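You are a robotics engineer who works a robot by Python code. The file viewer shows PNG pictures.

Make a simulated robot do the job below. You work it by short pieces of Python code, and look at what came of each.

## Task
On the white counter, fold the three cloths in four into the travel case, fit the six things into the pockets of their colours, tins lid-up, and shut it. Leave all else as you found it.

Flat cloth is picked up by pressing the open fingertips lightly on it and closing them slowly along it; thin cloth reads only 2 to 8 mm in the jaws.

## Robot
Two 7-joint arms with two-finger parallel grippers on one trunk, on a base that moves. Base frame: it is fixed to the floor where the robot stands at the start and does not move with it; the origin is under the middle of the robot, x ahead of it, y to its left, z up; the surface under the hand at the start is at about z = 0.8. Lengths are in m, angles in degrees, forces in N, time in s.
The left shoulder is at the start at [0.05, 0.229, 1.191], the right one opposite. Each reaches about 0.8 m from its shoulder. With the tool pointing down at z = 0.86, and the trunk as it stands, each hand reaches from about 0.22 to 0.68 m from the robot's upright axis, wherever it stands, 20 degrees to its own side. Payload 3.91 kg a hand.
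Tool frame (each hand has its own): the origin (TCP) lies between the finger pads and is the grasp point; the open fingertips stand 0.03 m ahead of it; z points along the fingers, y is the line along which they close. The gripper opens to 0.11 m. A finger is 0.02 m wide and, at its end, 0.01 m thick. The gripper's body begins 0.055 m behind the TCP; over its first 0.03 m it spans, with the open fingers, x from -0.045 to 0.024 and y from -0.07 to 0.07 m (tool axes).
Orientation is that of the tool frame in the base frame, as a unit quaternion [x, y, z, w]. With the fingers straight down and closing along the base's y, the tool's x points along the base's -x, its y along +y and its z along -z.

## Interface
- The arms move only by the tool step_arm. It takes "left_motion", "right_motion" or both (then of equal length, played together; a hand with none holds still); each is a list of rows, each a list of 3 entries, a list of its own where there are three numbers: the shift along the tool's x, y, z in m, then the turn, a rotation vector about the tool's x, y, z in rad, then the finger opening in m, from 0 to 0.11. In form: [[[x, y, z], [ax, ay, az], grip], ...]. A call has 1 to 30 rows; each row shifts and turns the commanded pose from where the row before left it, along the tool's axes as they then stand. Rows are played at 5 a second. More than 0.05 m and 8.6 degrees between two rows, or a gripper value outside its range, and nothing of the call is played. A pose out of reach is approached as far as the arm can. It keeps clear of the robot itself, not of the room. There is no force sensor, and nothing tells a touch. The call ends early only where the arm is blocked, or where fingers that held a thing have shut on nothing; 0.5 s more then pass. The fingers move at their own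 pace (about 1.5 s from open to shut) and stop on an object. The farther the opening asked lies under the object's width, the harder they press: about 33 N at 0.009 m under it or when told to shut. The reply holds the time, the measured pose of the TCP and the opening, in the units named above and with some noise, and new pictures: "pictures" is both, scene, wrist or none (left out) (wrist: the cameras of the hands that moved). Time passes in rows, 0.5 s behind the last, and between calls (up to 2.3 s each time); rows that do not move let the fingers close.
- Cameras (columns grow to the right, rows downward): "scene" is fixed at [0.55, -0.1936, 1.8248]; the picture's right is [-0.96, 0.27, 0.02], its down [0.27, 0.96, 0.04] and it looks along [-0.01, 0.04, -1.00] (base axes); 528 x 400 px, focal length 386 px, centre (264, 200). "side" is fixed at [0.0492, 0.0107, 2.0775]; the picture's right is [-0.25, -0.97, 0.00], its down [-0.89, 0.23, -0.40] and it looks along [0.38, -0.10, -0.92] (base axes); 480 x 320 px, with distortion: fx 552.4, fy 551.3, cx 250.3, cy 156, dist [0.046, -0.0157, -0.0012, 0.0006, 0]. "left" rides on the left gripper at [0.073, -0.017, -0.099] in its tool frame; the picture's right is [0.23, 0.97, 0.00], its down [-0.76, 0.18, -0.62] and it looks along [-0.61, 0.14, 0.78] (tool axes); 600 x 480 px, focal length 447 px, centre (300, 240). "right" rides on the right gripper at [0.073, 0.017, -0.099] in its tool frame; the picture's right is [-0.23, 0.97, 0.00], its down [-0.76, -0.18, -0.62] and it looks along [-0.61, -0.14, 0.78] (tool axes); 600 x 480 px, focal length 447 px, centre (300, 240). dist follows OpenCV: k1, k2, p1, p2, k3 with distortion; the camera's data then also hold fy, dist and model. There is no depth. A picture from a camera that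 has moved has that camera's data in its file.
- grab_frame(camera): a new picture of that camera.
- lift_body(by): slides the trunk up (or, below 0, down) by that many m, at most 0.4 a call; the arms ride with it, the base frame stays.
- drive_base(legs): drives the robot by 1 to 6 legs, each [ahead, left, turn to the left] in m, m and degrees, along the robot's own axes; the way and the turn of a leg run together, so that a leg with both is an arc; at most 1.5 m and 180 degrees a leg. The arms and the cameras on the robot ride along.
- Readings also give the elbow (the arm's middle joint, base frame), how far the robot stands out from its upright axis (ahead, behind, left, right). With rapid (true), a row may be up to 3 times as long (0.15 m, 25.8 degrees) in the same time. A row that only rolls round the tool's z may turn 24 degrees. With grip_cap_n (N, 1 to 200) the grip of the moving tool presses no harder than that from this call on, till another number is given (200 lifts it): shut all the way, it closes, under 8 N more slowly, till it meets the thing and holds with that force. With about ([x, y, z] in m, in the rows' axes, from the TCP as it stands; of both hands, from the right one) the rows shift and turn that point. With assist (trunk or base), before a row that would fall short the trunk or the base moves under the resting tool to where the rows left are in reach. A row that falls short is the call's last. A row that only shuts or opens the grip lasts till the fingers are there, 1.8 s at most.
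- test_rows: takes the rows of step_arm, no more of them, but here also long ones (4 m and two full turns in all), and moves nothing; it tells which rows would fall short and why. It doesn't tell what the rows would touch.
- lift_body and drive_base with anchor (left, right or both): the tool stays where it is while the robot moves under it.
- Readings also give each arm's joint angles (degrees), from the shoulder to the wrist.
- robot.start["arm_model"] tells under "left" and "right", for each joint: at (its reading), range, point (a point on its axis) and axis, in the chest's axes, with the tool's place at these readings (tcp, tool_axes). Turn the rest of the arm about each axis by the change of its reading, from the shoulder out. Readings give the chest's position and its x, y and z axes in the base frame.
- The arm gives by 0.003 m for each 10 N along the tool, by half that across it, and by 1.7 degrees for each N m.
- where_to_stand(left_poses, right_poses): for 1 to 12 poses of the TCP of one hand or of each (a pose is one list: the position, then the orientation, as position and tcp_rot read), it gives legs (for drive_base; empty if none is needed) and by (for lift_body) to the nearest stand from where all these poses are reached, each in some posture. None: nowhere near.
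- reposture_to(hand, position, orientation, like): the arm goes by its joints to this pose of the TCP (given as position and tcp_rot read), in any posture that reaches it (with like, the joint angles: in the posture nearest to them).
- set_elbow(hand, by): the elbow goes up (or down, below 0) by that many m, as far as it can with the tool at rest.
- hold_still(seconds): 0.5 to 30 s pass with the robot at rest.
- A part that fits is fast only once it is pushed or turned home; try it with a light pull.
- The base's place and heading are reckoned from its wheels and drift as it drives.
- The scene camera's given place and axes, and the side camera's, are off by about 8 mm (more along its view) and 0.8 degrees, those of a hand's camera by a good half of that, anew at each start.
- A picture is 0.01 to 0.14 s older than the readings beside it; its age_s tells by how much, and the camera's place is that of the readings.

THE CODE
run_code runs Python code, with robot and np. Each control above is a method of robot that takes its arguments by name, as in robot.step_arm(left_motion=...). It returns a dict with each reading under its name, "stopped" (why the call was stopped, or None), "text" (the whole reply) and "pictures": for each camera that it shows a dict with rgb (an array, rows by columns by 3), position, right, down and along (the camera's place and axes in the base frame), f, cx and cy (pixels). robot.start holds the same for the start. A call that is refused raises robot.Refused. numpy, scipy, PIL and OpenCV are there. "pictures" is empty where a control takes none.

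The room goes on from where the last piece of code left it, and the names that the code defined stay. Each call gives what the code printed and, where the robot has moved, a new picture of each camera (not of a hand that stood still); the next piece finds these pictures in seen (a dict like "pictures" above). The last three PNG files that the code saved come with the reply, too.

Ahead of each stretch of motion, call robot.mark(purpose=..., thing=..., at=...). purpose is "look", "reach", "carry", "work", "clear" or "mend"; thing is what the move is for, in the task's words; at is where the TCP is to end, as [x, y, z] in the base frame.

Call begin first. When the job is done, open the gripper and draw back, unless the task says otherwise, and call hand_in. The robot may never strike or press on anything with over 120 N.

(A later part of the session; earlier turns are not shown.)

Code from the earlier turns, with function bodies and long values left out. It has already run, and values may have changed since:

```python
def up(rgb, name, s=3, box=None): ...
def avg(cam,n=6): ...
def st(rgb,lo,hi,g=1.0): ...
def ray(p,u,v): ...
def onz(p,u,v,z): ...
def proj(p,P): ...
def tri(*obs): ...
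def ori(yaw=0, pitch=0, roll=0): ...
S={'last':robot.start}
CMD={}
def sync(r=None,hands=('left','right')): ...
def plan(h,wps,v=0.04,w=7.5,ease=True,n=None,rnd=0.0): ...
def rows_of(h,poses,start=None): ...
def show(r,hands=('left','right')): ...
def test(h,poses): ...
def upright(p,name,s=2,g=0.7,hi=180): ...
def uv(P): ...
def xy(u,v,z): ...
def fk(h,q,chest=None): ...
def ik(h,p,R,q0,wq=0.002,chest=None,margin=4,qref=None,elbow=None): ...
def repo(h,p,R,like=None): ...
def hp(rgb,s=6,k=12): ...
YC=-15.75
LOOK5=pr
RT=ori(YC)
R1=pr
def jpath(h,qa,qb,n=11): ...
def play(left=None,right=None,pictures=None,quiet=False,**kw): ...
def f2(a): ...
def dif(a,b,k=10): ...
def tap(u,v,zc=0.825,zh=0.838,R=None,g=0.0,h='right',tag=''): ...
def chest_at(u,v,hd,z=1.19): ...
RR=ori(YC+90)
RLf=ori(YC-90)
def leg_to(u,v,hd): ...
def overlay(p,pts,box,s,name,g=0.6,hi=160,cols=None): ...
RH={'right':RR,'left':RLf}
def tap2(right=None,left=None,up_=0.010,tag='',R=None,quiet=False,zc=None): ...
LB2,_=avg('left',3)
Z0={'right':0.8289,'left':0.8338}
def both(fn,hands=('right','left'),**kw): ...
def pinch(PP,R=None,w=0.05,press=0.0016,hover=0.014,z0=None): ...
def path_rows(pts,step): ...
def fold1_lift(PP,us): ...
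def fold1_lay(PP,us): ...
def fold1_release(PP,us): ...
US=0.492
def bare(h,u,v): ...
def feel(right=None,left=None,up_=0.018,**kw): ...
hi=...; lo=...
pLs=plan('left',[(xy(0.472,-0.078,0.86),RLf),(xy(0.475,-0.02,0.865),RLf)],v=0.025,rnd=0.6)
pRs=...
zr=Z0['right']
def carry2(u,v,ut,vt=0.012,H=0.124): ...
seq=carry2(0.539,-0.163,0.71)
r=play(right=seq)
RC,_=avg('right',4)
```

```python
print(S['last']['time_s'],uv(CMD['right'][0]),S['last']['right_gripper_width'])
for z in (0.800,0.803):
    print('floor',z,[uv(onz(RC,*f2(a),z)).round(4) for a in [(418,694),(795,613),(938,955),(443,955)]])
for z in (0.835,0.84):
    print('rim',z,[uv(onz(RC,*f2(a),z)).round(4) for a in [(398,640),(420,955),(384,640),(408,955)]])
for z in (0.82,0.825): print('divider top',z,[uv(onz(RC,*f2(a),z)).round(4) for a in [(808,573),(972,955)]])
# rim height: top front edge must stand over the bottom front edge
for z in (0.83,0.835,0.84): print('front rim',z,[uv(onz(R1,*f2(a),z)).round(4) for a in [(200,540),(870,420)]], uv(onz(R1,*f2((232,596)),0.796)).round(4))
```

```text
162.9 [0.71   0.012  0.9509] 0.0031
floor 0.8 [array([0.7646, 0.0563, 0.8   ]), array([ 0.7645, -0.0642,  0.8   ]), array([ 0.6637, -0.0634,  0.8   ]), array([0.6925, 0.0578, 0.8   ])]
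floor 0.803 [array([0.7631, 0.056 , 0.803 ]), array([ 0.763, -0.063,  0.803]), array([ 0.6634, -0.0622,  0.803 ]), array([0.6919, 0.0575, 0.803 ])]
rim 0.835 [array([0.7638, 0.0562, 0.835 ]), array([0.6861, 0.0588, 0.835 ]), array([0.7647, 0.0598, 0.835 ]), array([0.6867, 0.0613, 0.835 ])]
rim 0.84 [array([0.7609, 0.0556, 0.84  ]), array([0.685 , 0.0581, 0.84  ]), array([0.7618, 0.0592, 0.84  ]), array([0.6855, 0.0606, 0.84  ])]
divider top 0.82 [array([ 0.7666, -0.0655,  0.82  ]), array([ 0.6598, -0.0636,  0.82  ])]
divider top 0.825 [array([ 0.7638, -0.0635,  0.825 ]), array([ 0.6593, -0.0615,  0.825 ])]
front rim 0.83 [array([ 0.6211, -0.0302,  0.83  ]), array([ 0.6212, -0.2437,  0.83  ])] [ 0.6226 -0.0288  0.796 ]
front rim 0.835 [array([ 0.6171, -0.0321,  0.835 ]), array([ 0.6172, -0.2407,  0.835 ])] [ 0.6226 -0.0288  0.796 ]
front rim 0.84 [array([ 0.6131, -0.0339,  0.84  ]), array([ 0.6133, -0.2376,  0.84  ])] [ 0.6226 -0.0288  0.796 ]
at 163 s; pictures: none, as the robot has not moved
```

```python
ZF=0.8315
def lay2(ut,zf,sgn=-1,vc=-0.003):
    # sgn: direction of laying along v; offsets are given for sgn=-1 about the compartment's middle
    def P(dv,h): return xy(ut,vc-sgn*dv,zf+h)
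    p0=uv(CMD['right'][0])
    pr_=path_rows([(-sgn*(p0[1]-vc),p0[2]-zf),(0.029,0.085),(0.041,0.070)],0.011)+[np.array((0.041,0.0698))]+path_rows([(0.041,0.0698),(0.035,0.056),(-0.015,0.013),(-0.021,0.0065)],0.009)
    return [(P(a,b),RT,0.0) for a,b in pr_]
def rel2(ut,zf,sgn=-1,vc=-0.003):
    def P(dv,h): return xy(ut,vc-sgn*dv,zf+h)
    return [(P(a,b),RT,g) for a,b,g in [(-0.024,0.007,0.014),(-0.028,0.008,0.022),(-0.031,0.011,0.022),(-0.034,0.016,0.022),(-0.038,0.024,0.022),(-0.040,0.034,0.022),(-0.038,0.047,0.022)]]
r=play(right=lay2(0.71,ZF))
robot.mark(purpose='clear',thing='first cloth',at=xy(0.71,-0.041,ZF+0.047).tolist())
r=play(right=rel2(0.71,ZF))
```

```text
right pos [0.677, -0.2161, 0.8386] err mm [ 0.2 -0.3  0.6] deg [-0.1  0.   0.1] grip 0.0031 elbow [0.4371, -0.3908, 1.0741] q [67.1, 2.4, -77.7, 48.5, 65.6, -82.8, 55.5]
t 166.9 stopped None chest [0.122, -0.1372, 1.1904] base [0.1223, -0.1395, -5.3]
right pos [0.6726, -0.2322, 0.8785] err mm [ 0.4 -0.  -0. ] deg [-0.1  0.   0.2] grip 0.022 elbow [0.4379, -0.4191, 1.0861] q [69.3, 7.5, -75.6, 57.3, 66.7, -88.2, 58.0]
t 168.9 stopped None chest [0.122, -0.1372, 1.1904] base [0.1223, -0.1395, -5.3]
at 169 s; pictures: scene, right, side
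```

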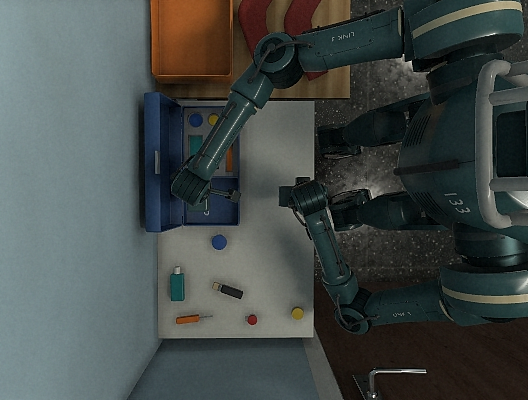

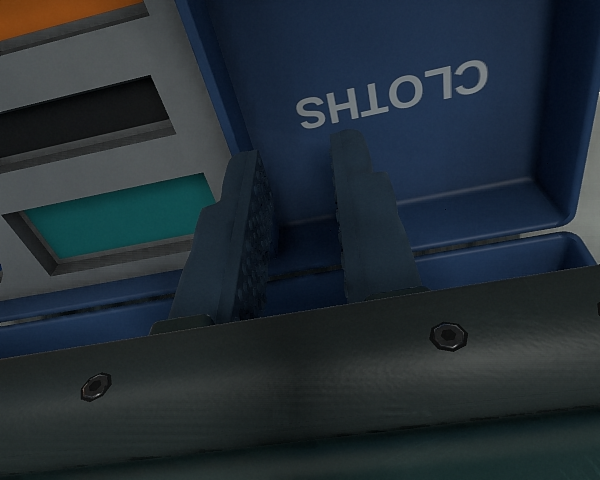

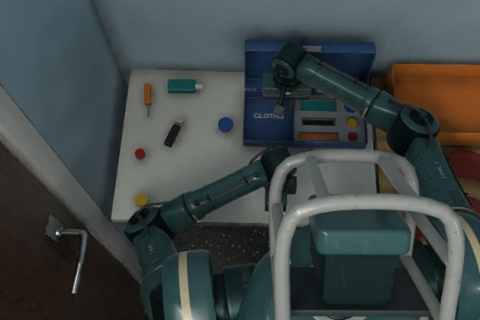

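```python
def feelc(u,v,zc=0.829,up_=0.028,tag='case'):
    o=tap2((u,v),None,up_=up_,quiet=True,R=RT,zc=zc,tag=tag)['right']
    print('u %.4f v %.4f z %.1f (press %.1f)'%(o[0],o[1],o[2]*1000,(o[2]-zc)*1000)); return o[2]
robot.mark(purpose='look',thing='first cloth, the fold by touch',at=xy(0.71,-0.01,ZF).tolist())
r=play(right=[(xy(0.72,-0.041,ZF+0.046),RT,0.0),(xy(0.738,-0.040,ZF+0.04),RT,0.0)],quiet=True)
for p in [(0.738,-0.040),(0.738,0.018),(0.71,0.040),(0.682,0.018),(0.682,-0.040),(0.645,-0.012)]: feelc(*p)
```

```text
u 0.7387 v -0.0400 z 834.4 (press 5.4)
STOPPED time_s: 172.1
left_position: [0.4524, -0.1476, 0.8646]
left_tcp_rot: [0.798, 0.603, 0.0, 0.0]
left_gripper_width: 0.0
left_joint angles: [41.4, 16.6, -66.9, 112.1, 47.2, -109.3, -22.2]
left_elbow: [0.406, 0.137, 0.9691]
right_position: [0.7131, -0.1859, 0.8529]
right_tcp_rot: [0.139, 0.99, 0.001, 0.001]
right_gripper_width: 0.0
right_joint angles: [74.6, -21.9, -76.5, 2.1, 70.2, -76.3, 35.1]
right_elbow: [0.4331, -0.2629, 1.1202]
right hand out of reach, approached as far as the arm can: row 4 (row 4: joint 2, 4 at its end (1 is at the shoulder); short by 0.005 m and 0.0 degrees)
right joints allow a turn about the tool's z of: [130.0, -210.0]
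trunk travel left (down, up): [-0.41, 0.093]
robot x, y, heading: [0.1223, -0.1396, -5.3]
stands out: [0.64, 0.3, 0.36, 0.3]
chest position: [0.122, -0.137, 1.1904]
chest axes: [[0.9953, -0.0964, -0.0001], [0.0964, 0.9953, -0.0001], [0.0001, 0.0001, 1.0]]
right pos [0.7131, -0.1859, 0.8529] err mm [-2.1 -2.9 23.9] deg [-0.1 -0.1  0.2] grip 0.0 elbow [0.4331, -0.2629, 1.1202] q [74.6, -21.9, -76.5, 2.1, 70.2, -76.3, 35.1]
t 172.1 stopped None chest [0.122, -0.137, 1.1904] base [0.1223, -0.1396, -5.3]
Traceback (most recent call last):
  File "code58", line 7, in <module>
    for p in [(0.738,-0.040),(0.738,0.018),(0.71,0.040),(0.682,0.018),(0.682,-0.040),(0.645,-0.012)]: feelc(*p)
                                                                                                      ~~~~~^^^^
  File "code58", line 3, in feelc
    o=tap2((u,v),None,up_=up_,quiet=True,R=RT,zc=zc,tag=tag)['right']
      ~~~~^^^^^^^^^^^^^^^^^^^^^^^^^^^^^^^^^^^^^^^^^^^^^^^^^^
  File "code41", line 20, in tap2
    r=play(**seqs,quiet=True); out={}
  File "code25", line 12, in play
    print('STOPPED',r['text']); show(r,d.keys()); sync(r,d.keys()); raise RuntimeError('short')
                                                                    ^^^^^^^^^^^^^^^^^^^^^^^^^^^
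RuntimeError: short
at 172 s; pictures: scene, right, side
```

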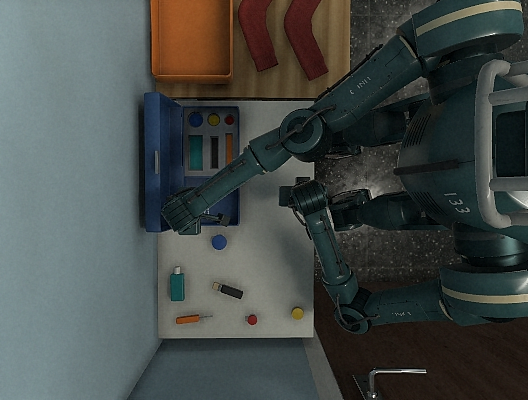

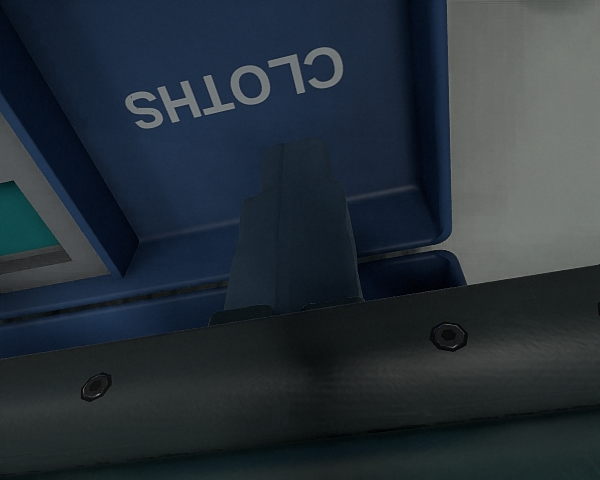

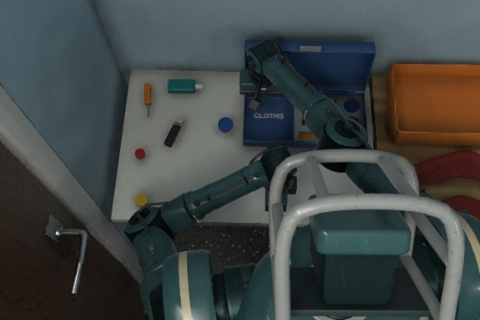

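```python
CMD['right'][1]=RT
for p in [(0.718,0.012),(0.69,0.040),(0.682,0.018),(0.682,-0.040),(0.645,-0.012)]: feelc(*p,zc=0.8295)
```

```text
u 0.7171 v 0.0125 z 834.3 (press 4.8)
u 0.6894 v 0.0407 z 832.1 (press 2.6)
u 0.6814 v 0.0187 z 833.8 (press 4.3)
u 0.6817 v -0.0397 z 834.0 (press 4.5)
u 0.6449 v -0.0113 z 831.9 (press 2.4)
at 178 s; pictures: scene, right, side
```

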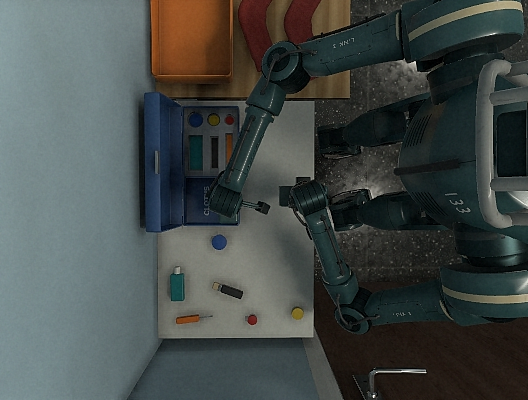

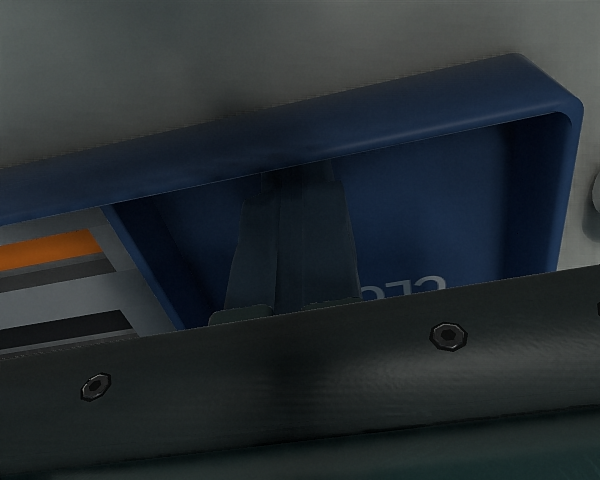

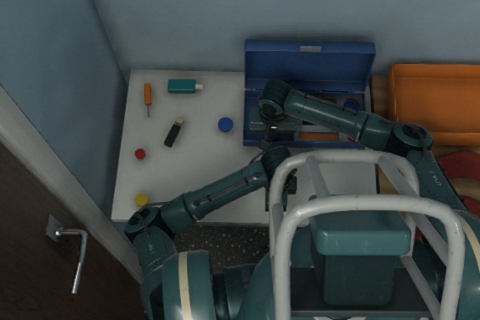

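```python
print('wall corner on the floor',uv(onz(LOOK5,*f2((290,463)),0)),'trim foot',uv(onz(LOOK5,*f2((68,690)),0)),uv(onz(LOOK5,*f2((50,698)),0)))
robot.mark(purpose='reach',thing='second cloth',at=xy(0.44,-0.048,0.83).tolist())
pRs=[(xy(0.645,-0.012,0.85),RT,0.0),(xy(0.645,-0.014,0.875),RT,0.0)]
keep=list(CMD['right']); CMD['right']=list(pRs[-1])
pRs+=plan('right',[(xy(0.635,-0.04,0.89),ori(YC+10)),(xy(0.57,-0.11,0.885),ori(YC+50))],w=8,v=0.03,rnd=0.7); CMD['right']=keep
pLs=[tuple(CMD['left'])]*3+plan('left',[(xy(0.525,0.035,0.86),RLf)],n=len(pRs)-3)
r=play(left=pLs,right=pRs); print(uv(r['left_elbow']))
```

```text
wall corner on the floor [0.8292 0.3857 0.    ] trim foot [0.4063 0.4024 0.    ] [0.3904 0.4144 0.    ]
left pos [0.5151, -0.1086, 0.8603] err mm [0.3 0.2 0.3] deg [ 0.1 -0.1  0.1] grip 0.0 elbow [0.4281, 0.1759, 1.007] q [49.5, 24.7, -68.8, 105.6, 55.1, -100.3, -29.7]
right pos [0.5185, -0.2592, 0.8851] err mm [-0.2  1.4  0.1] deg [0.1 0.  0.1] grip 0.0 elbow [0.388, -0.5301, 1.0731] q [64.5, 29.7, -80.9, 105.3, 67.7, -91.9, 33.7]
t 180.9 stopped None chest [0.1219, -0.1374, 1.1899] base [0.1223, -0.1395, -5.3]
[0.3643 0.2855 1.007 ]
at 181 s; pictures: scene, right, left, side
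```

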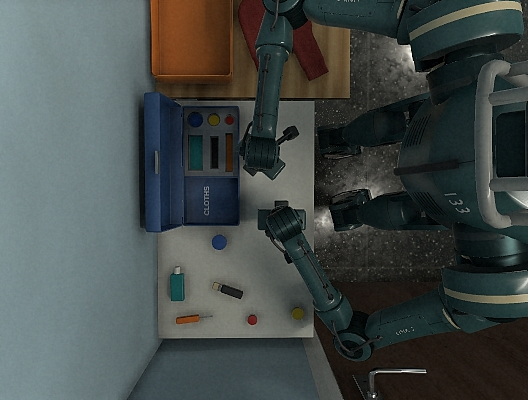

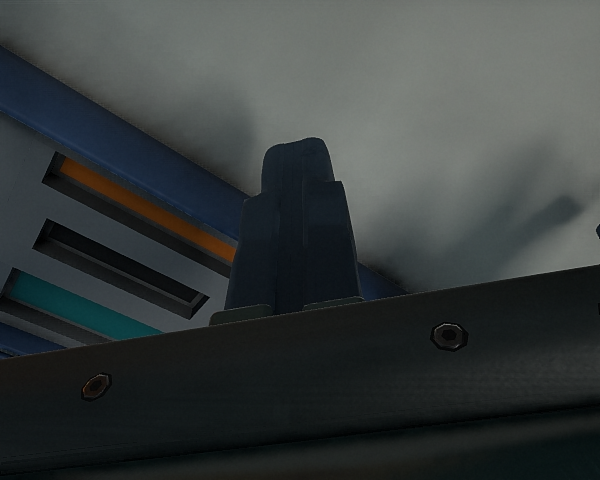

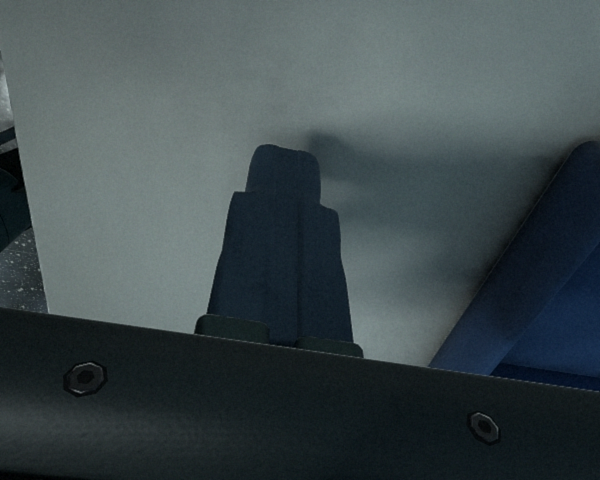

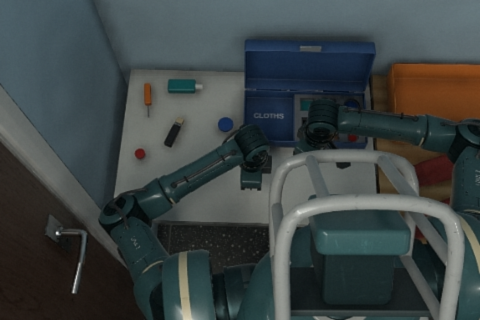

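```python
robot.mark(purpose='reach',thing='second cloth',at=xy(0.52,-0.050,0.828).tolist())
pRs=plan('right',[(xy(0.535,-0.085,0.87),ori(YC+80),0.09),(xy(0.52,-0.050,0.848),RR,0.09)],w=7,v=0.02,rnd=0.7)
pRs+=[(xy(0.52,-0.050,z),RR,0.09) for z in (0.840,0.833,0.828)]
pLs=plan('left',[(xy(0.60,0.066,0.87),RLf)],n=5)
r=play(left=pLs,right=pRs); print(uv(r['left_elbow']))
robot.mark(purpose='work',thing='second cloth, drawn to the folding place',at=xy(0.52,-0.221,0.828).tolist())
pRs=plan('right',[(xy(0.52,-0.221,0.828),RR,0.09)],v=0.012)
n=len(pRs)
pLs=[tuple(CMD['left'])]*3+plan('left',[(xy(0.60,-0.04,0.87),RLf),(xy(0.602,-0.108,0.85),RLf)],n=n-3)
r=play(left=pLs,right=pRs); print(uv(r['right_position']),uv(r['left_elbow']))
```

```text
left pos [0.5954, -0.0986, 0.8706] err mm [0.  0.7 0.6] deg [ 0.1 -0.1  0.1] grip 0.0 elbow [0.4491, 0.1621, 1.0299] q [55.5, 22.3, -66.0, 89.8, 58.1, -97.8, -42.0]
right pos [0.4873, -0.1876, 0.8302] err mm [0.4 1.7 2.2] deg [ 0.   0.  -0.1] grip 0.0895 elbow [0.408, -0.476, 1.0528] q [63.0, 18.7, -91.1, 100.8, 62.9, -85.4, 3.6]
t 183.4 stopped None chest [0.1216, -0.1374, 1.1895] base [0.1223, -0.1395, -5.3]
[0.3882 0.2779 1.0299]
left pos [0.5497, -0.267, 0.8503] err mm [-0.4  0.4  0.3] deg [ 0.1 -0.1  0.1] grip 0.0 elbow [0.447, 0.015, 1.0249] q [56.4, -5.0, -72.0, 69.7, 51.5, -95.3, -33.0]
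right pos [0.4401, -0.3514, 0.8299] err mm [-0.4  2.5  1.9] deg [-0.4 -0.3  0.1] grip 0.0898 elbow [0.312, -0.6149, 1.089] q [61.7, 51.0, -92.6, 120.4, 62.2, -78.2, -7.0]
t 187.0 stopped None chest [0.1218, -0.137, 1.1895] base [0.1223, -0.1395, -5.3]
[ 0.519  -0.2187  0.8299] [0.4261 0.1358 1.0249]
at 187 s; pictures: scene, right, left, side
```

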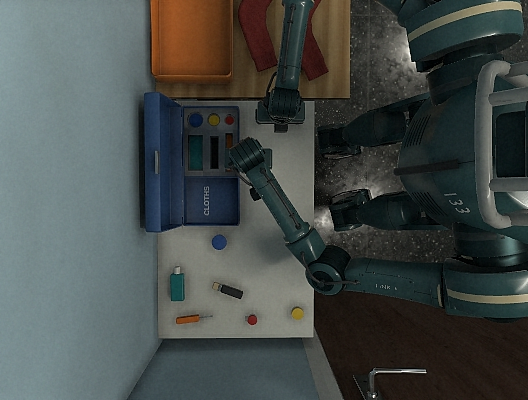

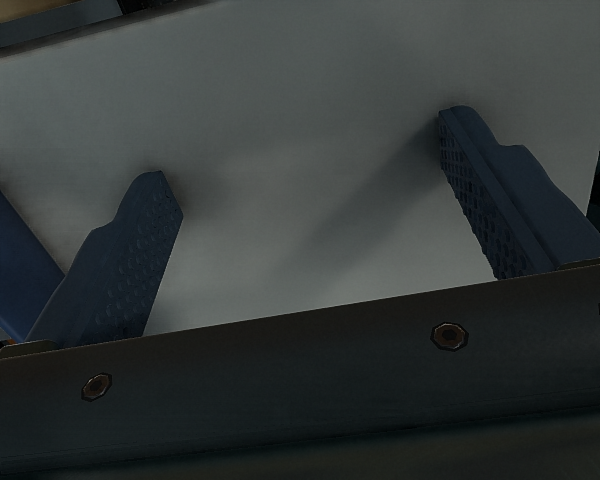

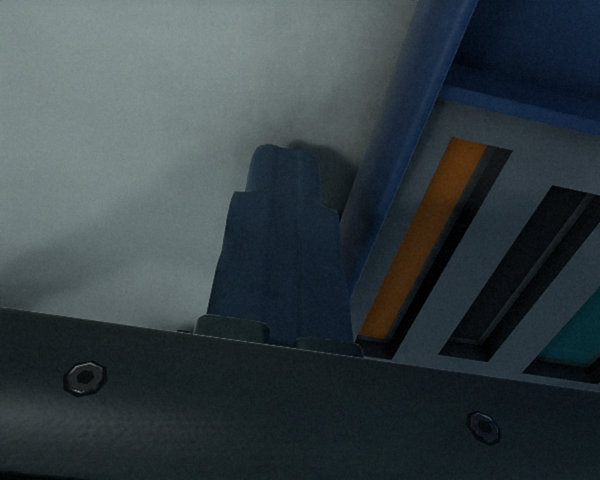

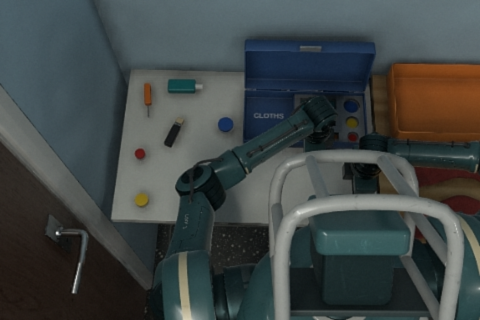

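```python
def bracket(spec,tag,step=0.006,tol=0.0065,maxn=6):
    """spec[h]=dict(axis,fix,x0,out(+1/-1: outward),lim): returns the tap place where cloth turns to bare."""
    stt={h:dict(inn=None,out=None,x=s['x0'],done=False,k=1) for h,s in spec.items()}
    for it in range(maxn):
        tg={h:((t['x'],spec[h]['fix']) if spec[h]['axis']=='u' else (spec[h]['fix'],t['x'])) for h,t in stt.items() if not t['done']}
        if not tg: break
        hs=feel(tg.get('right'),tg.get('left'),up_=0.011,tag=tag)
        for h in tg:
            s,t=spec[h],stt[h]
            if hs[h]>s.get('thr',0.42): t['inn']=t['x']
            else: t['out']=t['x']
            if t['inn'] is not None and t['out'] is not None:
                if abs(t['inn']-t['out'])<=tol: t['done']=True
                else: t['x']=(t['inn']+t['out'])/2
            else:
                d=s['out'] if t['out'] is None else -s['out']; x=t['x']+d*step*t['k']; t['k']=min(2*t['k'],3)
                if 'lim' in s and (x-s['lim'])*s['out']>0:
                    if abs(t['x']-s['lim'])<1e-4: t['done']=True
                    x=s['lim']
                t['x']=x
    res={h:(t['inn'],t['out']) for h,t in stt.items()}; print(tag,res); return res
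robot.mark(purpose='look',thing='second cloth, its edges by touch',at=xy(0.60,-0.219,0.829).tolist())
r=play(right=[(xy(0.519,-0.219,0.836),RR,0.09),(xy(0.519,-0.219,0.848),RR,0.09),(xy(0.535,-0.219,0.852),RR,0.05),(xy(0.56,-0.219,0.852),RR,0.02),(xy(0.58,-0.219,0.85),RR,0.0),(xy(0.59,-0.219,0.848),RR,0.0)],quiet=True)
print(r['right_gripper_width'])
far=bracket({'right':dict(axis='u',fix=-0.219,x0=0.598,out=1,lim=0.604),'left':dict(axis='u',fix=-0.110,x0=0.601,out=1,lim=0.607)},'c2 far')
side=bracket({'right':dict(axis='v',fix=0.52,x0=-0.243,out=-1),'left':dict(axis='v',fix=0.525,x0=-0.082,out=1)},'c2 side')
near=bracket({'right':dict(axis='u',fix=-0.219,x0=0.439,out=-1,lim=0.42),'left':dict(axis='u',fix=-0.110,x0=0.449,out=-1,lim=0.42)},'c2 near')
```

```text
0.0
R u 0.5970 v -0.2183  h -0.3 | L u 0.6009 v -0.1099  h -0.2
R u 0.5912 v -0.2179  h 1.0 | L u 0.5954 v -0.1100  h 1.1
c2 far {'right': (0.592, 0.598), 'left': (0.595, 0.601)}
R u 0.5194 v -0.2419  h 0.9 | L u 0.5251 v -0.0820  h 0.7
R u 0.5189 v -0.2480  h -0.1 | L u 0.5250 v -0.0763  h 0.9
L u 0.5244 v -0.0638  h -0.1
L u 0.5247 v -0.0698  h -0.3
c2 side {'right': (-0.243, -0.249), 'left': (-0.076, -0.07)}
R u 0.4382 v -0.2176  h 0.8 | L u 0.4486 v -0.1100  h 0.7
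R u 0.4318 v -0.2178  h 0.8 | L u 0.4428 v -0.1097  h 0.8
R u 0.4199 v -0.2179  h -0.1 | L u 0.4308 v -0.1096  h 0.6
R u 0.4264 v -0.2179  h 0.2 | L u 0.4197 v -0.1097  h -0.3
L u 0.4256 v -0.1094  h -0.1
c2 near {'right': (0.433, 0.427), 'left': (0.431, 0.4255)}
at 201 s; pictures: scene, right, left, side
```

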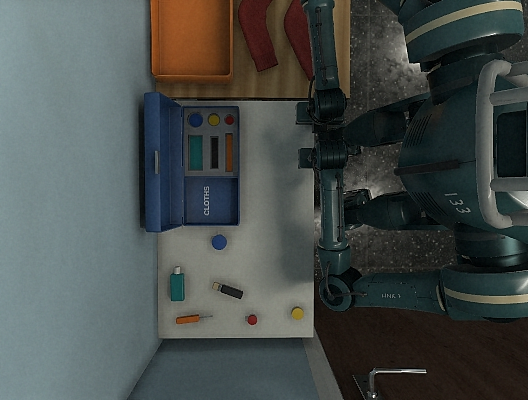

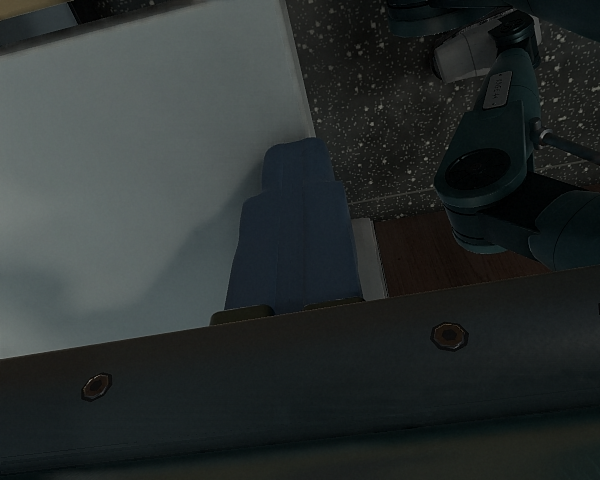

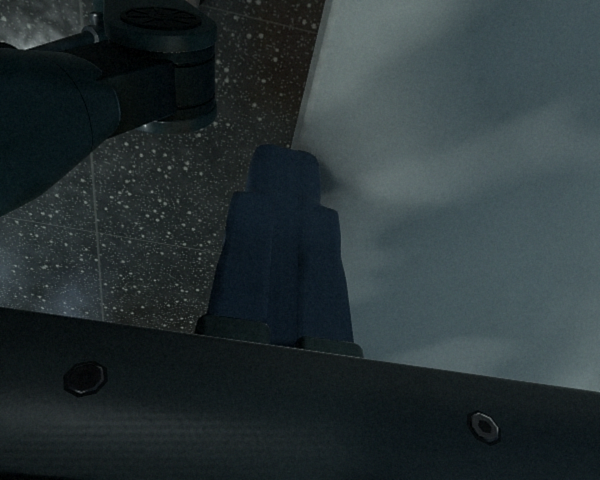

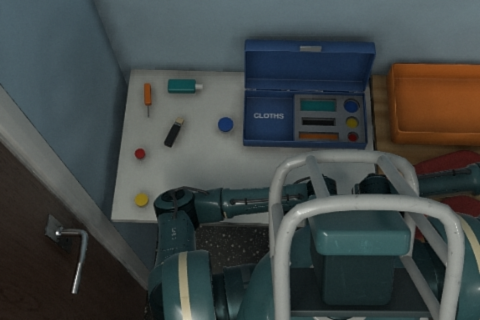

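```python
def pinch2h(PP,w=0.05):
    def fn(h):
        u,v=PP[h]; p0=uv(CMD[h][0]); zt=Z0[h]+0.013
        seq=[(xy(p0[0],p0[1],zt),RH[h],0.0)]
        for t in (0.2,0.5,0.8,1.0): seq.append((xy(p0[0]+(u-p0[0])*t,p0[1]+(v-p0[1])*t,zt+0.002),RH[h],w))
        seq+=[(xy(u,v,Z0[h]+d),RH[h],w) for d in (0.009,0.003,-0.0016)]
        return seq
    r=both(fn)
    assert min(r['left_gripper_width'],r['right_gripper_width'])>w-0.003
    return both(lambda h:[(CMD[h][0],CMD[h][1],0.0)])
PP={'right':(0.5112,-0.214),'left':(0.5135,-0.104)}
robot.mark(purpose='reach',thing='second cloth',at=xy(0.511,-0.214,0.8273).tolist())
r=pinch2h(PP)
assert 0.0015<r['left_gripper_width']<0.004 and 0.0015<r['right_gripper_width']<0.004
robot.mark(purpose='work',thing='second cloth, fold in half',at=xy(US+0.06,-0.214,0.8334).tolist())
r=fold1_lift(PP,US)
assert r['left_gripper_width']>0.001 and r['right_gripper_width']>0.001
r=fold1_lay(PP,US)
robot.mark(purpose='clear',thing='second cloth',at=xy(US+0.082,-0.214,0.874).tolist())
r=fold1_release(PP,US)
```

```text
left pos [0.4659, -0.2394, 0.8347] err mm [-0.1  0.1  2.5] deg [-0.3  0.   0.1] grip 0.0502 elbow [0.4441, 0.0602, 1.009] q [53.5, 3.4, -81.9, 91.1, 53.4, -95.1, -17.0]
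right pos [0.4332, -0.3434, 0.8301] err mm [-0.7  1.3  2.8] deg [-0.  -0.2  0.1] grip 0.0504 elbow [0.314, -0.6119, 1.0861] q [60.9, 50.0, -92.7, 121.5, 60.6, -79.0, -4.9]
t 203.0 stopped None chest [0.1212, -0.1368, 1.1913] base [0.1223, -0.1395, -5.3]
left pos [0.466, -0.2396, 0.8347] err mm [ 0.  -0.1  2.5] deg [-0.4 -0.3  0.3] grip 0.0022 elbow [0.444, 0.0611, 1.009] q [53.5, 3.6, -81.8, 91.4, 53.3, -94.9, -17.1]
right pos [0.4332, -0.343, 0.8299] err mm [-0.7  1.7  2.6] deg [ 0.4 -0.1  0.1] grip 0.002 elbow [0.314, -0.6119, 1.0861] q [60.8, 50.0, -92.7, 121.8, 60.1, -79.1, -4.6]
t 205.0 stopped None chest [0.1215, -0.1369, 1.191] base [0.1223, -0.1395, -5.3]
left pos [0.4359, -0.2309, 0.9005] err mm [-0.1  0.1 -0.3] deg [0.1 0.1 0.3] grip 0.0022 elbow [0.47, 0.0652, 1.049] q [62.8, 4.7, -83.3, 103.0, 64.3, -99.5, -6.1]
right pos [0.4038, -0.3346, 0.8965] err mm [-0.1  1.7  0.6] deg [0.3 0.1 0.1] grip 0.002 elbow [0.3129, -0.6209, 1.106] q [65.9, 52.4, -88.3, 134.0, 67.1, -87.8, 2.0]
t 207.3 stopped None chest [0.1217, -0.1374, 1.1889] base [0.1223, -0.1395, -5.3]
left pos [0.5052, -0.2503, 0.8373] err mm [-0.1  0.3 -1. ] deg [-0.2 -0.1  0.3] grip 0.0022 elbow [0.4629, 0.048, 1.0401] q [60.9, 1.5, -85.5, 82.3, 60.6, -89.3, -20.6]
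right pos [0.4725, -0.3545, 0.8335] err mm [-0.7  1.3  0.1] deg [0.4 0.  0.1] grip 0.002 elbow [0.324, -0.607, 1.091] q [63.4, 48.6, -91.0, 114.8, 64.5, -78.6, -10.8]
t 209.9 stopped None chest [0.1216, -0.1374, 1.1893] base [0.1223, -0.1395, -5.3]
left pos [0.5261, -0.2561, 0.8782] err mm [-0.3  0.4 -0.6] deg [-0.2 -0.1  0.3] grip 0.0279 elbow [0.4729, 0.0401, 1.0611] q [65.0, 0.3, -81.9, 80.5, 63.8, -92.9, -22.7]
right pos [0.4939, -0.361, 0.8738] err mm [-0.5  0.8 -0.1] deg [0.3 0.1 0.1] grip 0.0282 elbow [0.3297, -0.6091, 1.1071] q [67.7, 49.0, -87.5, 114.1, 70.3, -82.9, -13.7]
t 212.1 stopped None chest [0.1218, -0.1375, 1.1893] base [0.1223, -0.1395, -5.3]
at 212 s; pictures: scene, right, left, side
```

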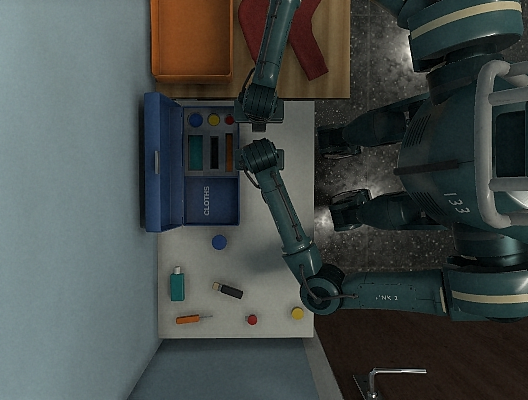

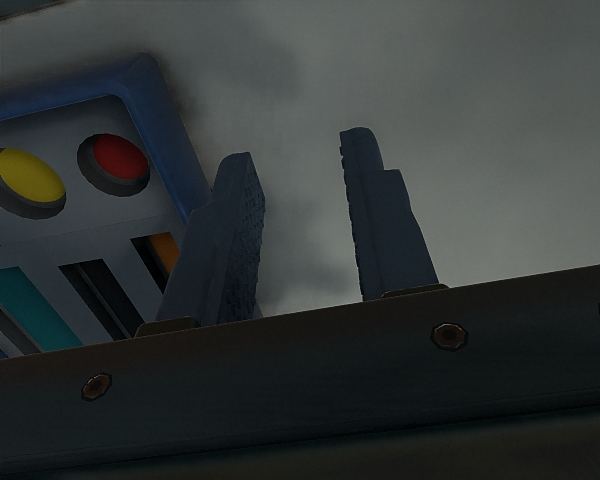

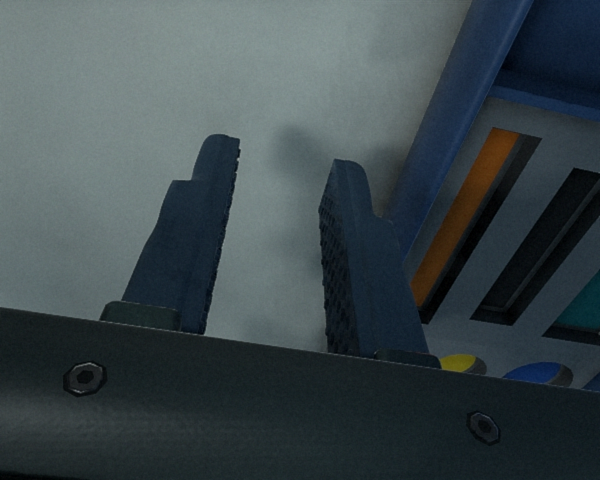

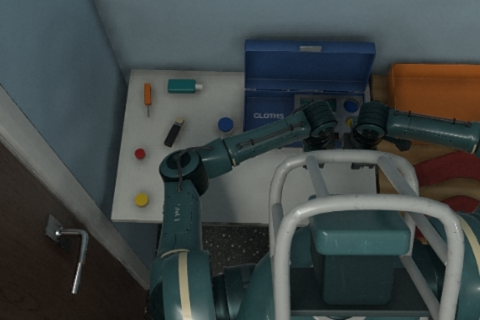

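```python
def check_half(PP):
    both(lambda h:[(CMD[h][0],RH[h],0.0)],quiet=True)
    du=PP['left'][0]-PP['right'][0]
    return [feel((u,PP['right'][1]),(u+du,PP['left'][1]),tag='half') for u in (0.578,0.503,0.484)]
robot.mark(purpose='look',thing='second cloth, the fold by touch',at=xy(0.54,-0.214,0.831).tolist())
hs=check_half(PP)
```

```text
R u 0.5771 v -0.2135  h -0.3 | L u 0.5804 v -0.1039  h 0.2
R u 0.5024 v -0.2130  h 1.1 | L u 0.5056 v -0.1040  h 1.6
R u 0.4838 v -0.2126  h 0.6 | L u 0.4863 v -0.1038  h -0.1
at 216 s; pictures: scene, right, left, side
```

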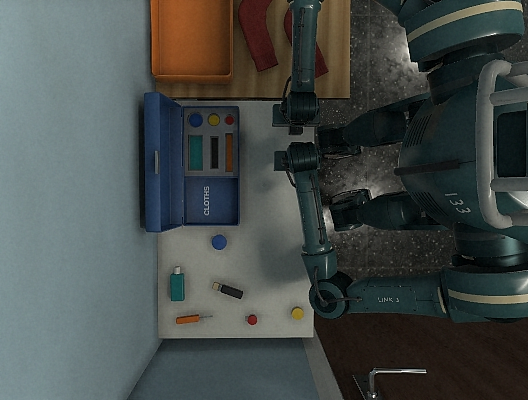

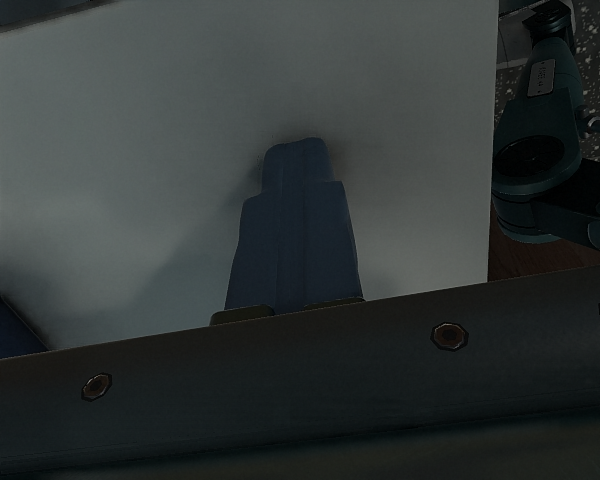

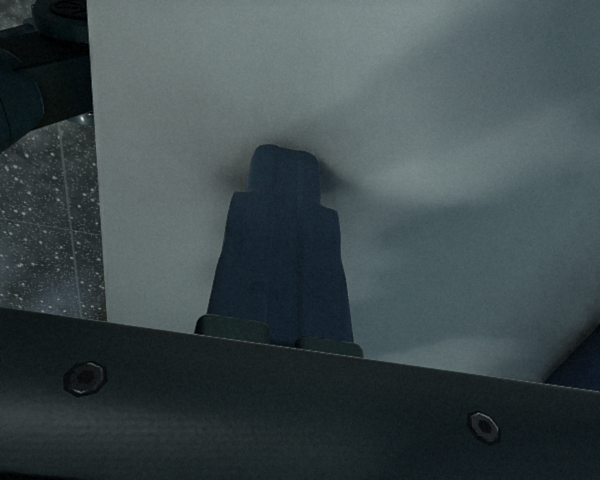

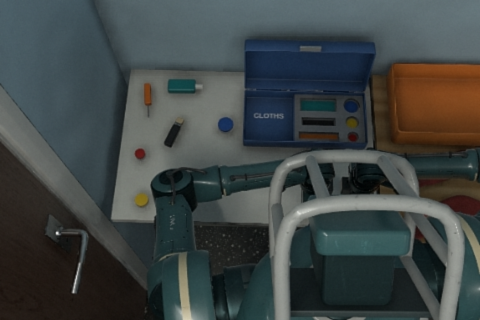

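```python
for u in (0.474,0.53,0.552,0.568): feel((u,-0.214),((u+0.0023) if u>0.48 else 0.495,-0.104),tag='half',up_=0.02)
```

```text
R u 0.4730 v -0.2129  h -0.1 | L u 0.4953 v -0.1039  h 0.9
R u 0.5295 v -0.2127  h 1.2 | L u 0.5327 v -0.1041  h 1.5
R u 0.5520 v -0.2133  h 1.2 | L u 0.5549 v -0.1042  h 2.0
R u 0.5677 v -0.2128  h 1.3 | L u 0.5712 v -0.1042  h 1.7
at 221 s; pictures: scene, right, left, side
```

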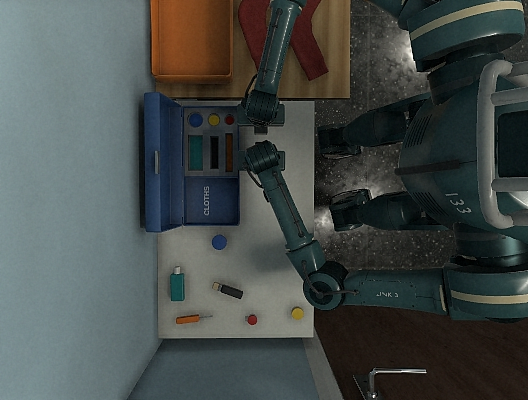

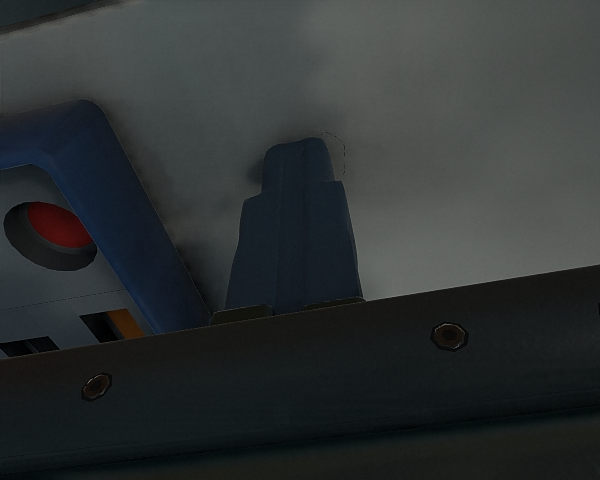

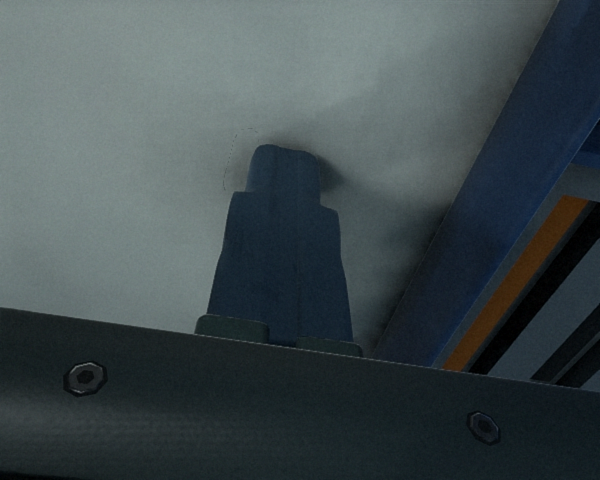

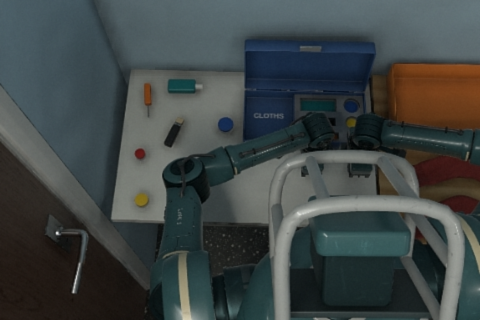

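```python
pa,_=avg('right',8); pb,_=avg('left',8)
up(np.concatenate([st(seen['right']['rgb'],20,110)[90:230,230:400],st(pa['rgb'],20,110)[90:230,230:400]],1),'a.png',4)
up(np.concatenate([st(seen['left']['rgb'],20,130)[90:230,190:360],st(pb['rgb'],20,130)[90:230,190:360]],1),'b.png',4)
up(np.concatenate([hp(pa['rgb'],3,20),hp(pb['rgb'],3,20)],1),'c.png',1.4)
```

```text
at 221 s; pictures: a.png, b.png, c.png
```

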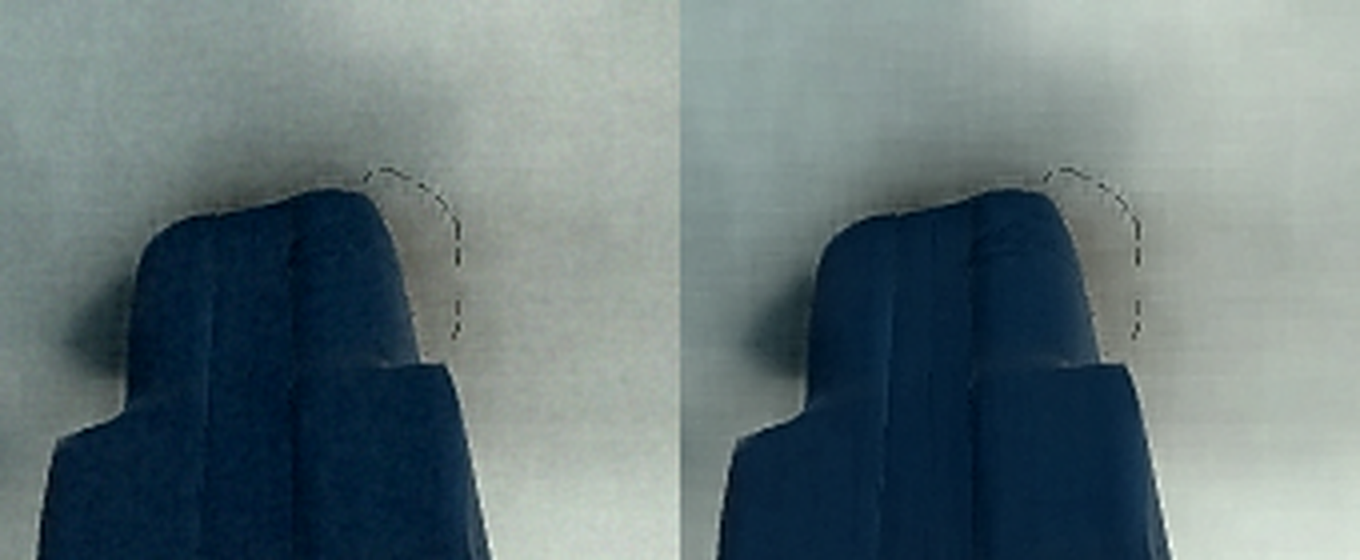

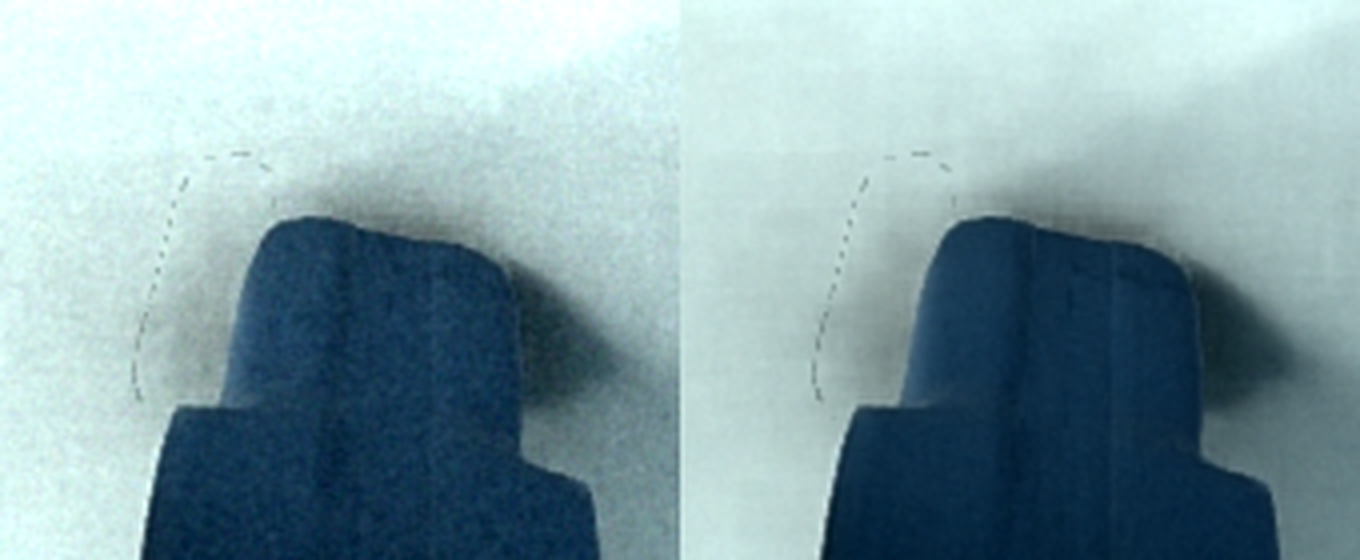

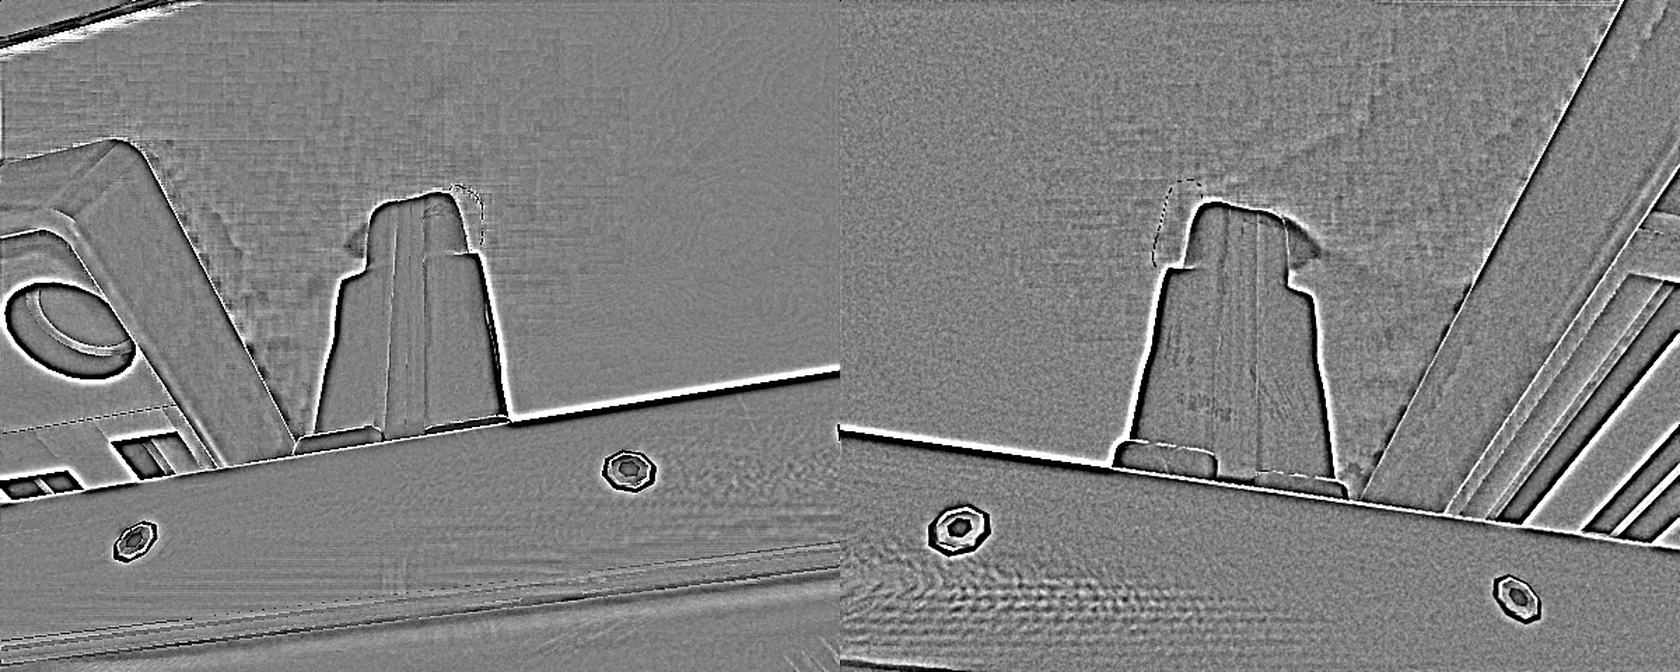

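```python
def pinch_second(u,v,left_to):
    pl_=uv(CMD['left'][0]); pr_=uv(CMD['right'][0])
    pLs=plan('left',[(xy(pl_[0],pl_[1],0.865),RLf),(xy(*left_to),RLf)],v=0.025,rnd=0.6)
    pRs=[(xy(pr_[0],pr_[1],0.845),RR,0.0)]; keep=list(CMD['right']); CMD['right']=list(pRs[0])
    pRs+=plan('right',[(xy(pr_[0],pr_[1],0.858),ori(YC+84),0.0),(xy(u,v-0.035,0.86),ori(YC+30),0.05),(xy(u,v,0.852),RT,0.05)],w=8,rnd=1); CMD['right']=keep
    pRs+=[(xy(u,v,Z0['right']+d),RT,0.05) for d in (0.014,0.008,0.003,-0.0016,-0.0016)]
    r=play(left=pLs,right=pRs); print(uv(r['left_elbow']))
    return play(right=[(CMD['right'][0],RT,0.0)])
robot.mark(purpose='reach',thing='second cloth',at=xy(0.528,-0.159,0.8273).tolist())
r=pinch_second(0.528,-0.1595,(0.475,-0.02,0.865))
```

```text
left pos [0.4525, -0.148, 0.865] err mm [0.8 0.2 0. ] deg [-0.2  0.   0.1] grip 0.0 elbow [0.4579, 0.1519, 1.0409] q [59.6, 20.8, -85.3, 112.1, 61.1, -94.4, -11.5]
right pos [0.4649, -0.2951, 0.83] err mm [0.  1.7 2.7] deg [-0.  -0.3  0.1] grip 0.0499 elbow [0.3379, -0.5669, 1.0409] q [53.6, 38.7, -81.5, 114.1, 58.0, -87.8, 84.1]
t 225.3 stopped None chest [0.1212, -0.1369, 1.1903] base [0.1223, -0.1395, -5.3]
[0.3995 0.2705 1.0409]
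right pos [0.4652, -0.295, 0.83] err mm [0.3 1.8 2.7] deg [ 0.2 -0.1 -0. ] grip 0.0031 elbow [0.3411, -0.567, 1.045] q [54.6, 38.5, -82.7, 113.8, 58.6, -87.4, 84.4]
t 230.5 stopped None chest [0.1213, -0.137, 1.1908] base [0.1223, -0.1395, -5.3]
at 231 s; pictures: scene, right, left, side
```

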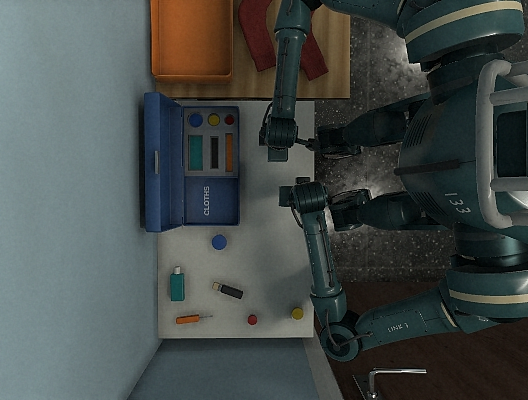

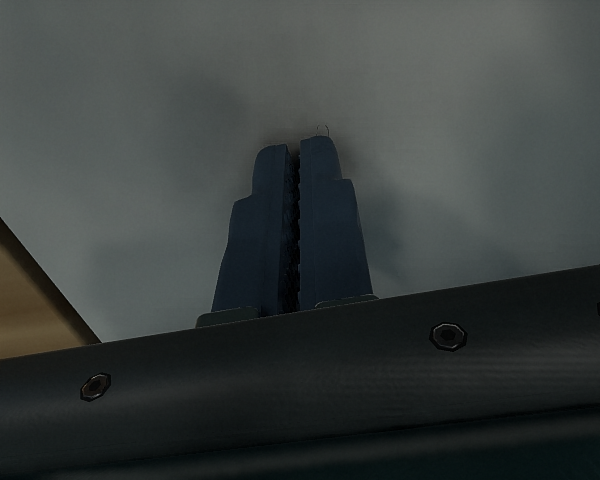

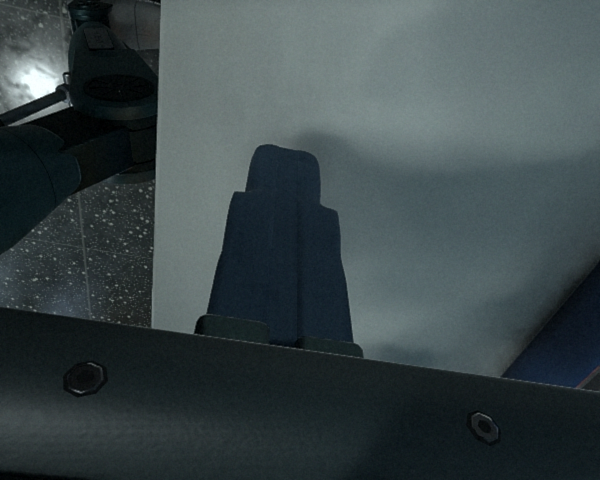

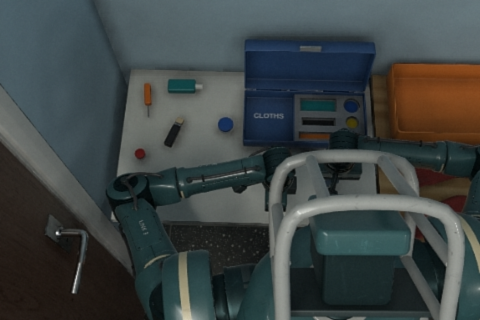

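```python
def lay2b(ut,zf,sgn,vc):
    def P(dv,h): return xy(ut,vc-sgn*dv,zf+h)
    p0=uv(CMD['right'][0])
    pr_=path_rows([(-sgn*(p0[1]-vc),p0[2]-zf),(0.041,0.072)],0.011)+[np.array((0.041,0.0715))]+path_rows([(0.041,0.0715),(0.035,0.056),(-0.015,0.013),(-0.021,0.0065)],0.009)
    return [(P(a,b),RT,0.0) for a,b in pr_]
robot.mark(purpose='carry',thing='second cloth, folded in four, into the case',at=xy(0.706,0.015,ZF+0.0125).tolist())
seq=carry2(0.528,-0.1595,0.706,vt=-0.044)
r=play(right=seq)
assert r['right_gripper_width']>0.0025
r=play(right=lay2b(0.706,ZF+0.006,+1,-0.006))
robot.mark(purpose='clear',thing='second cloth',at=xy(0.706,0.032,ZF+0.053).tolist())
r=play(right=rel2(0.706,ZF+0.006,+1,-0.006))
```

```text
right pos [0.6676, -0.2325, 0.9512] err mm [0.  1.5 0.3] deg [-0.  -0.2 -0. ] grip 0.0031 elbow [0.4451, -0.434, 1.117] q [75.3, 10.0, -73.5, 64.4, 70.8, -95.7, 61.4]
t 235.5 stopped None chest [0.1217, -0.137, 1.1901] base [0.1223, -0.1395, -5.3]
right pos [0.683, -0.1764, 0.8444] err mm [-0.6  0.8  0.4] deg [-0.1 -0.2 -0. ] grip 0.0031 elbow [0.4399, -0.3483, 1.083] q [68.7, -5.6, -78.0, 39.4, 65.8, -82.1, 54.6]
t 239.1 stopped None chest [0.1218, -0.137, 1.1898] base [0.1223, -0.1395, -5.3]
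right pos [0.6878, -0.1601, 0.8847] err mm [-0.4  0.7  0.2] deg [-0.1 -0.2 -0. ] grip 0.022 elbow [0.446, -0.3381, 1.1021] q [72.3, -7.7, -75.9, 39.1, 66.2, -86.1, 55.6]
t 241.1 stopped None chest [0.1217, -0.1372, 1.1898] base [0.1223, -0.1395, -5.3]
at 241 s; pictures: scene, right, side
```

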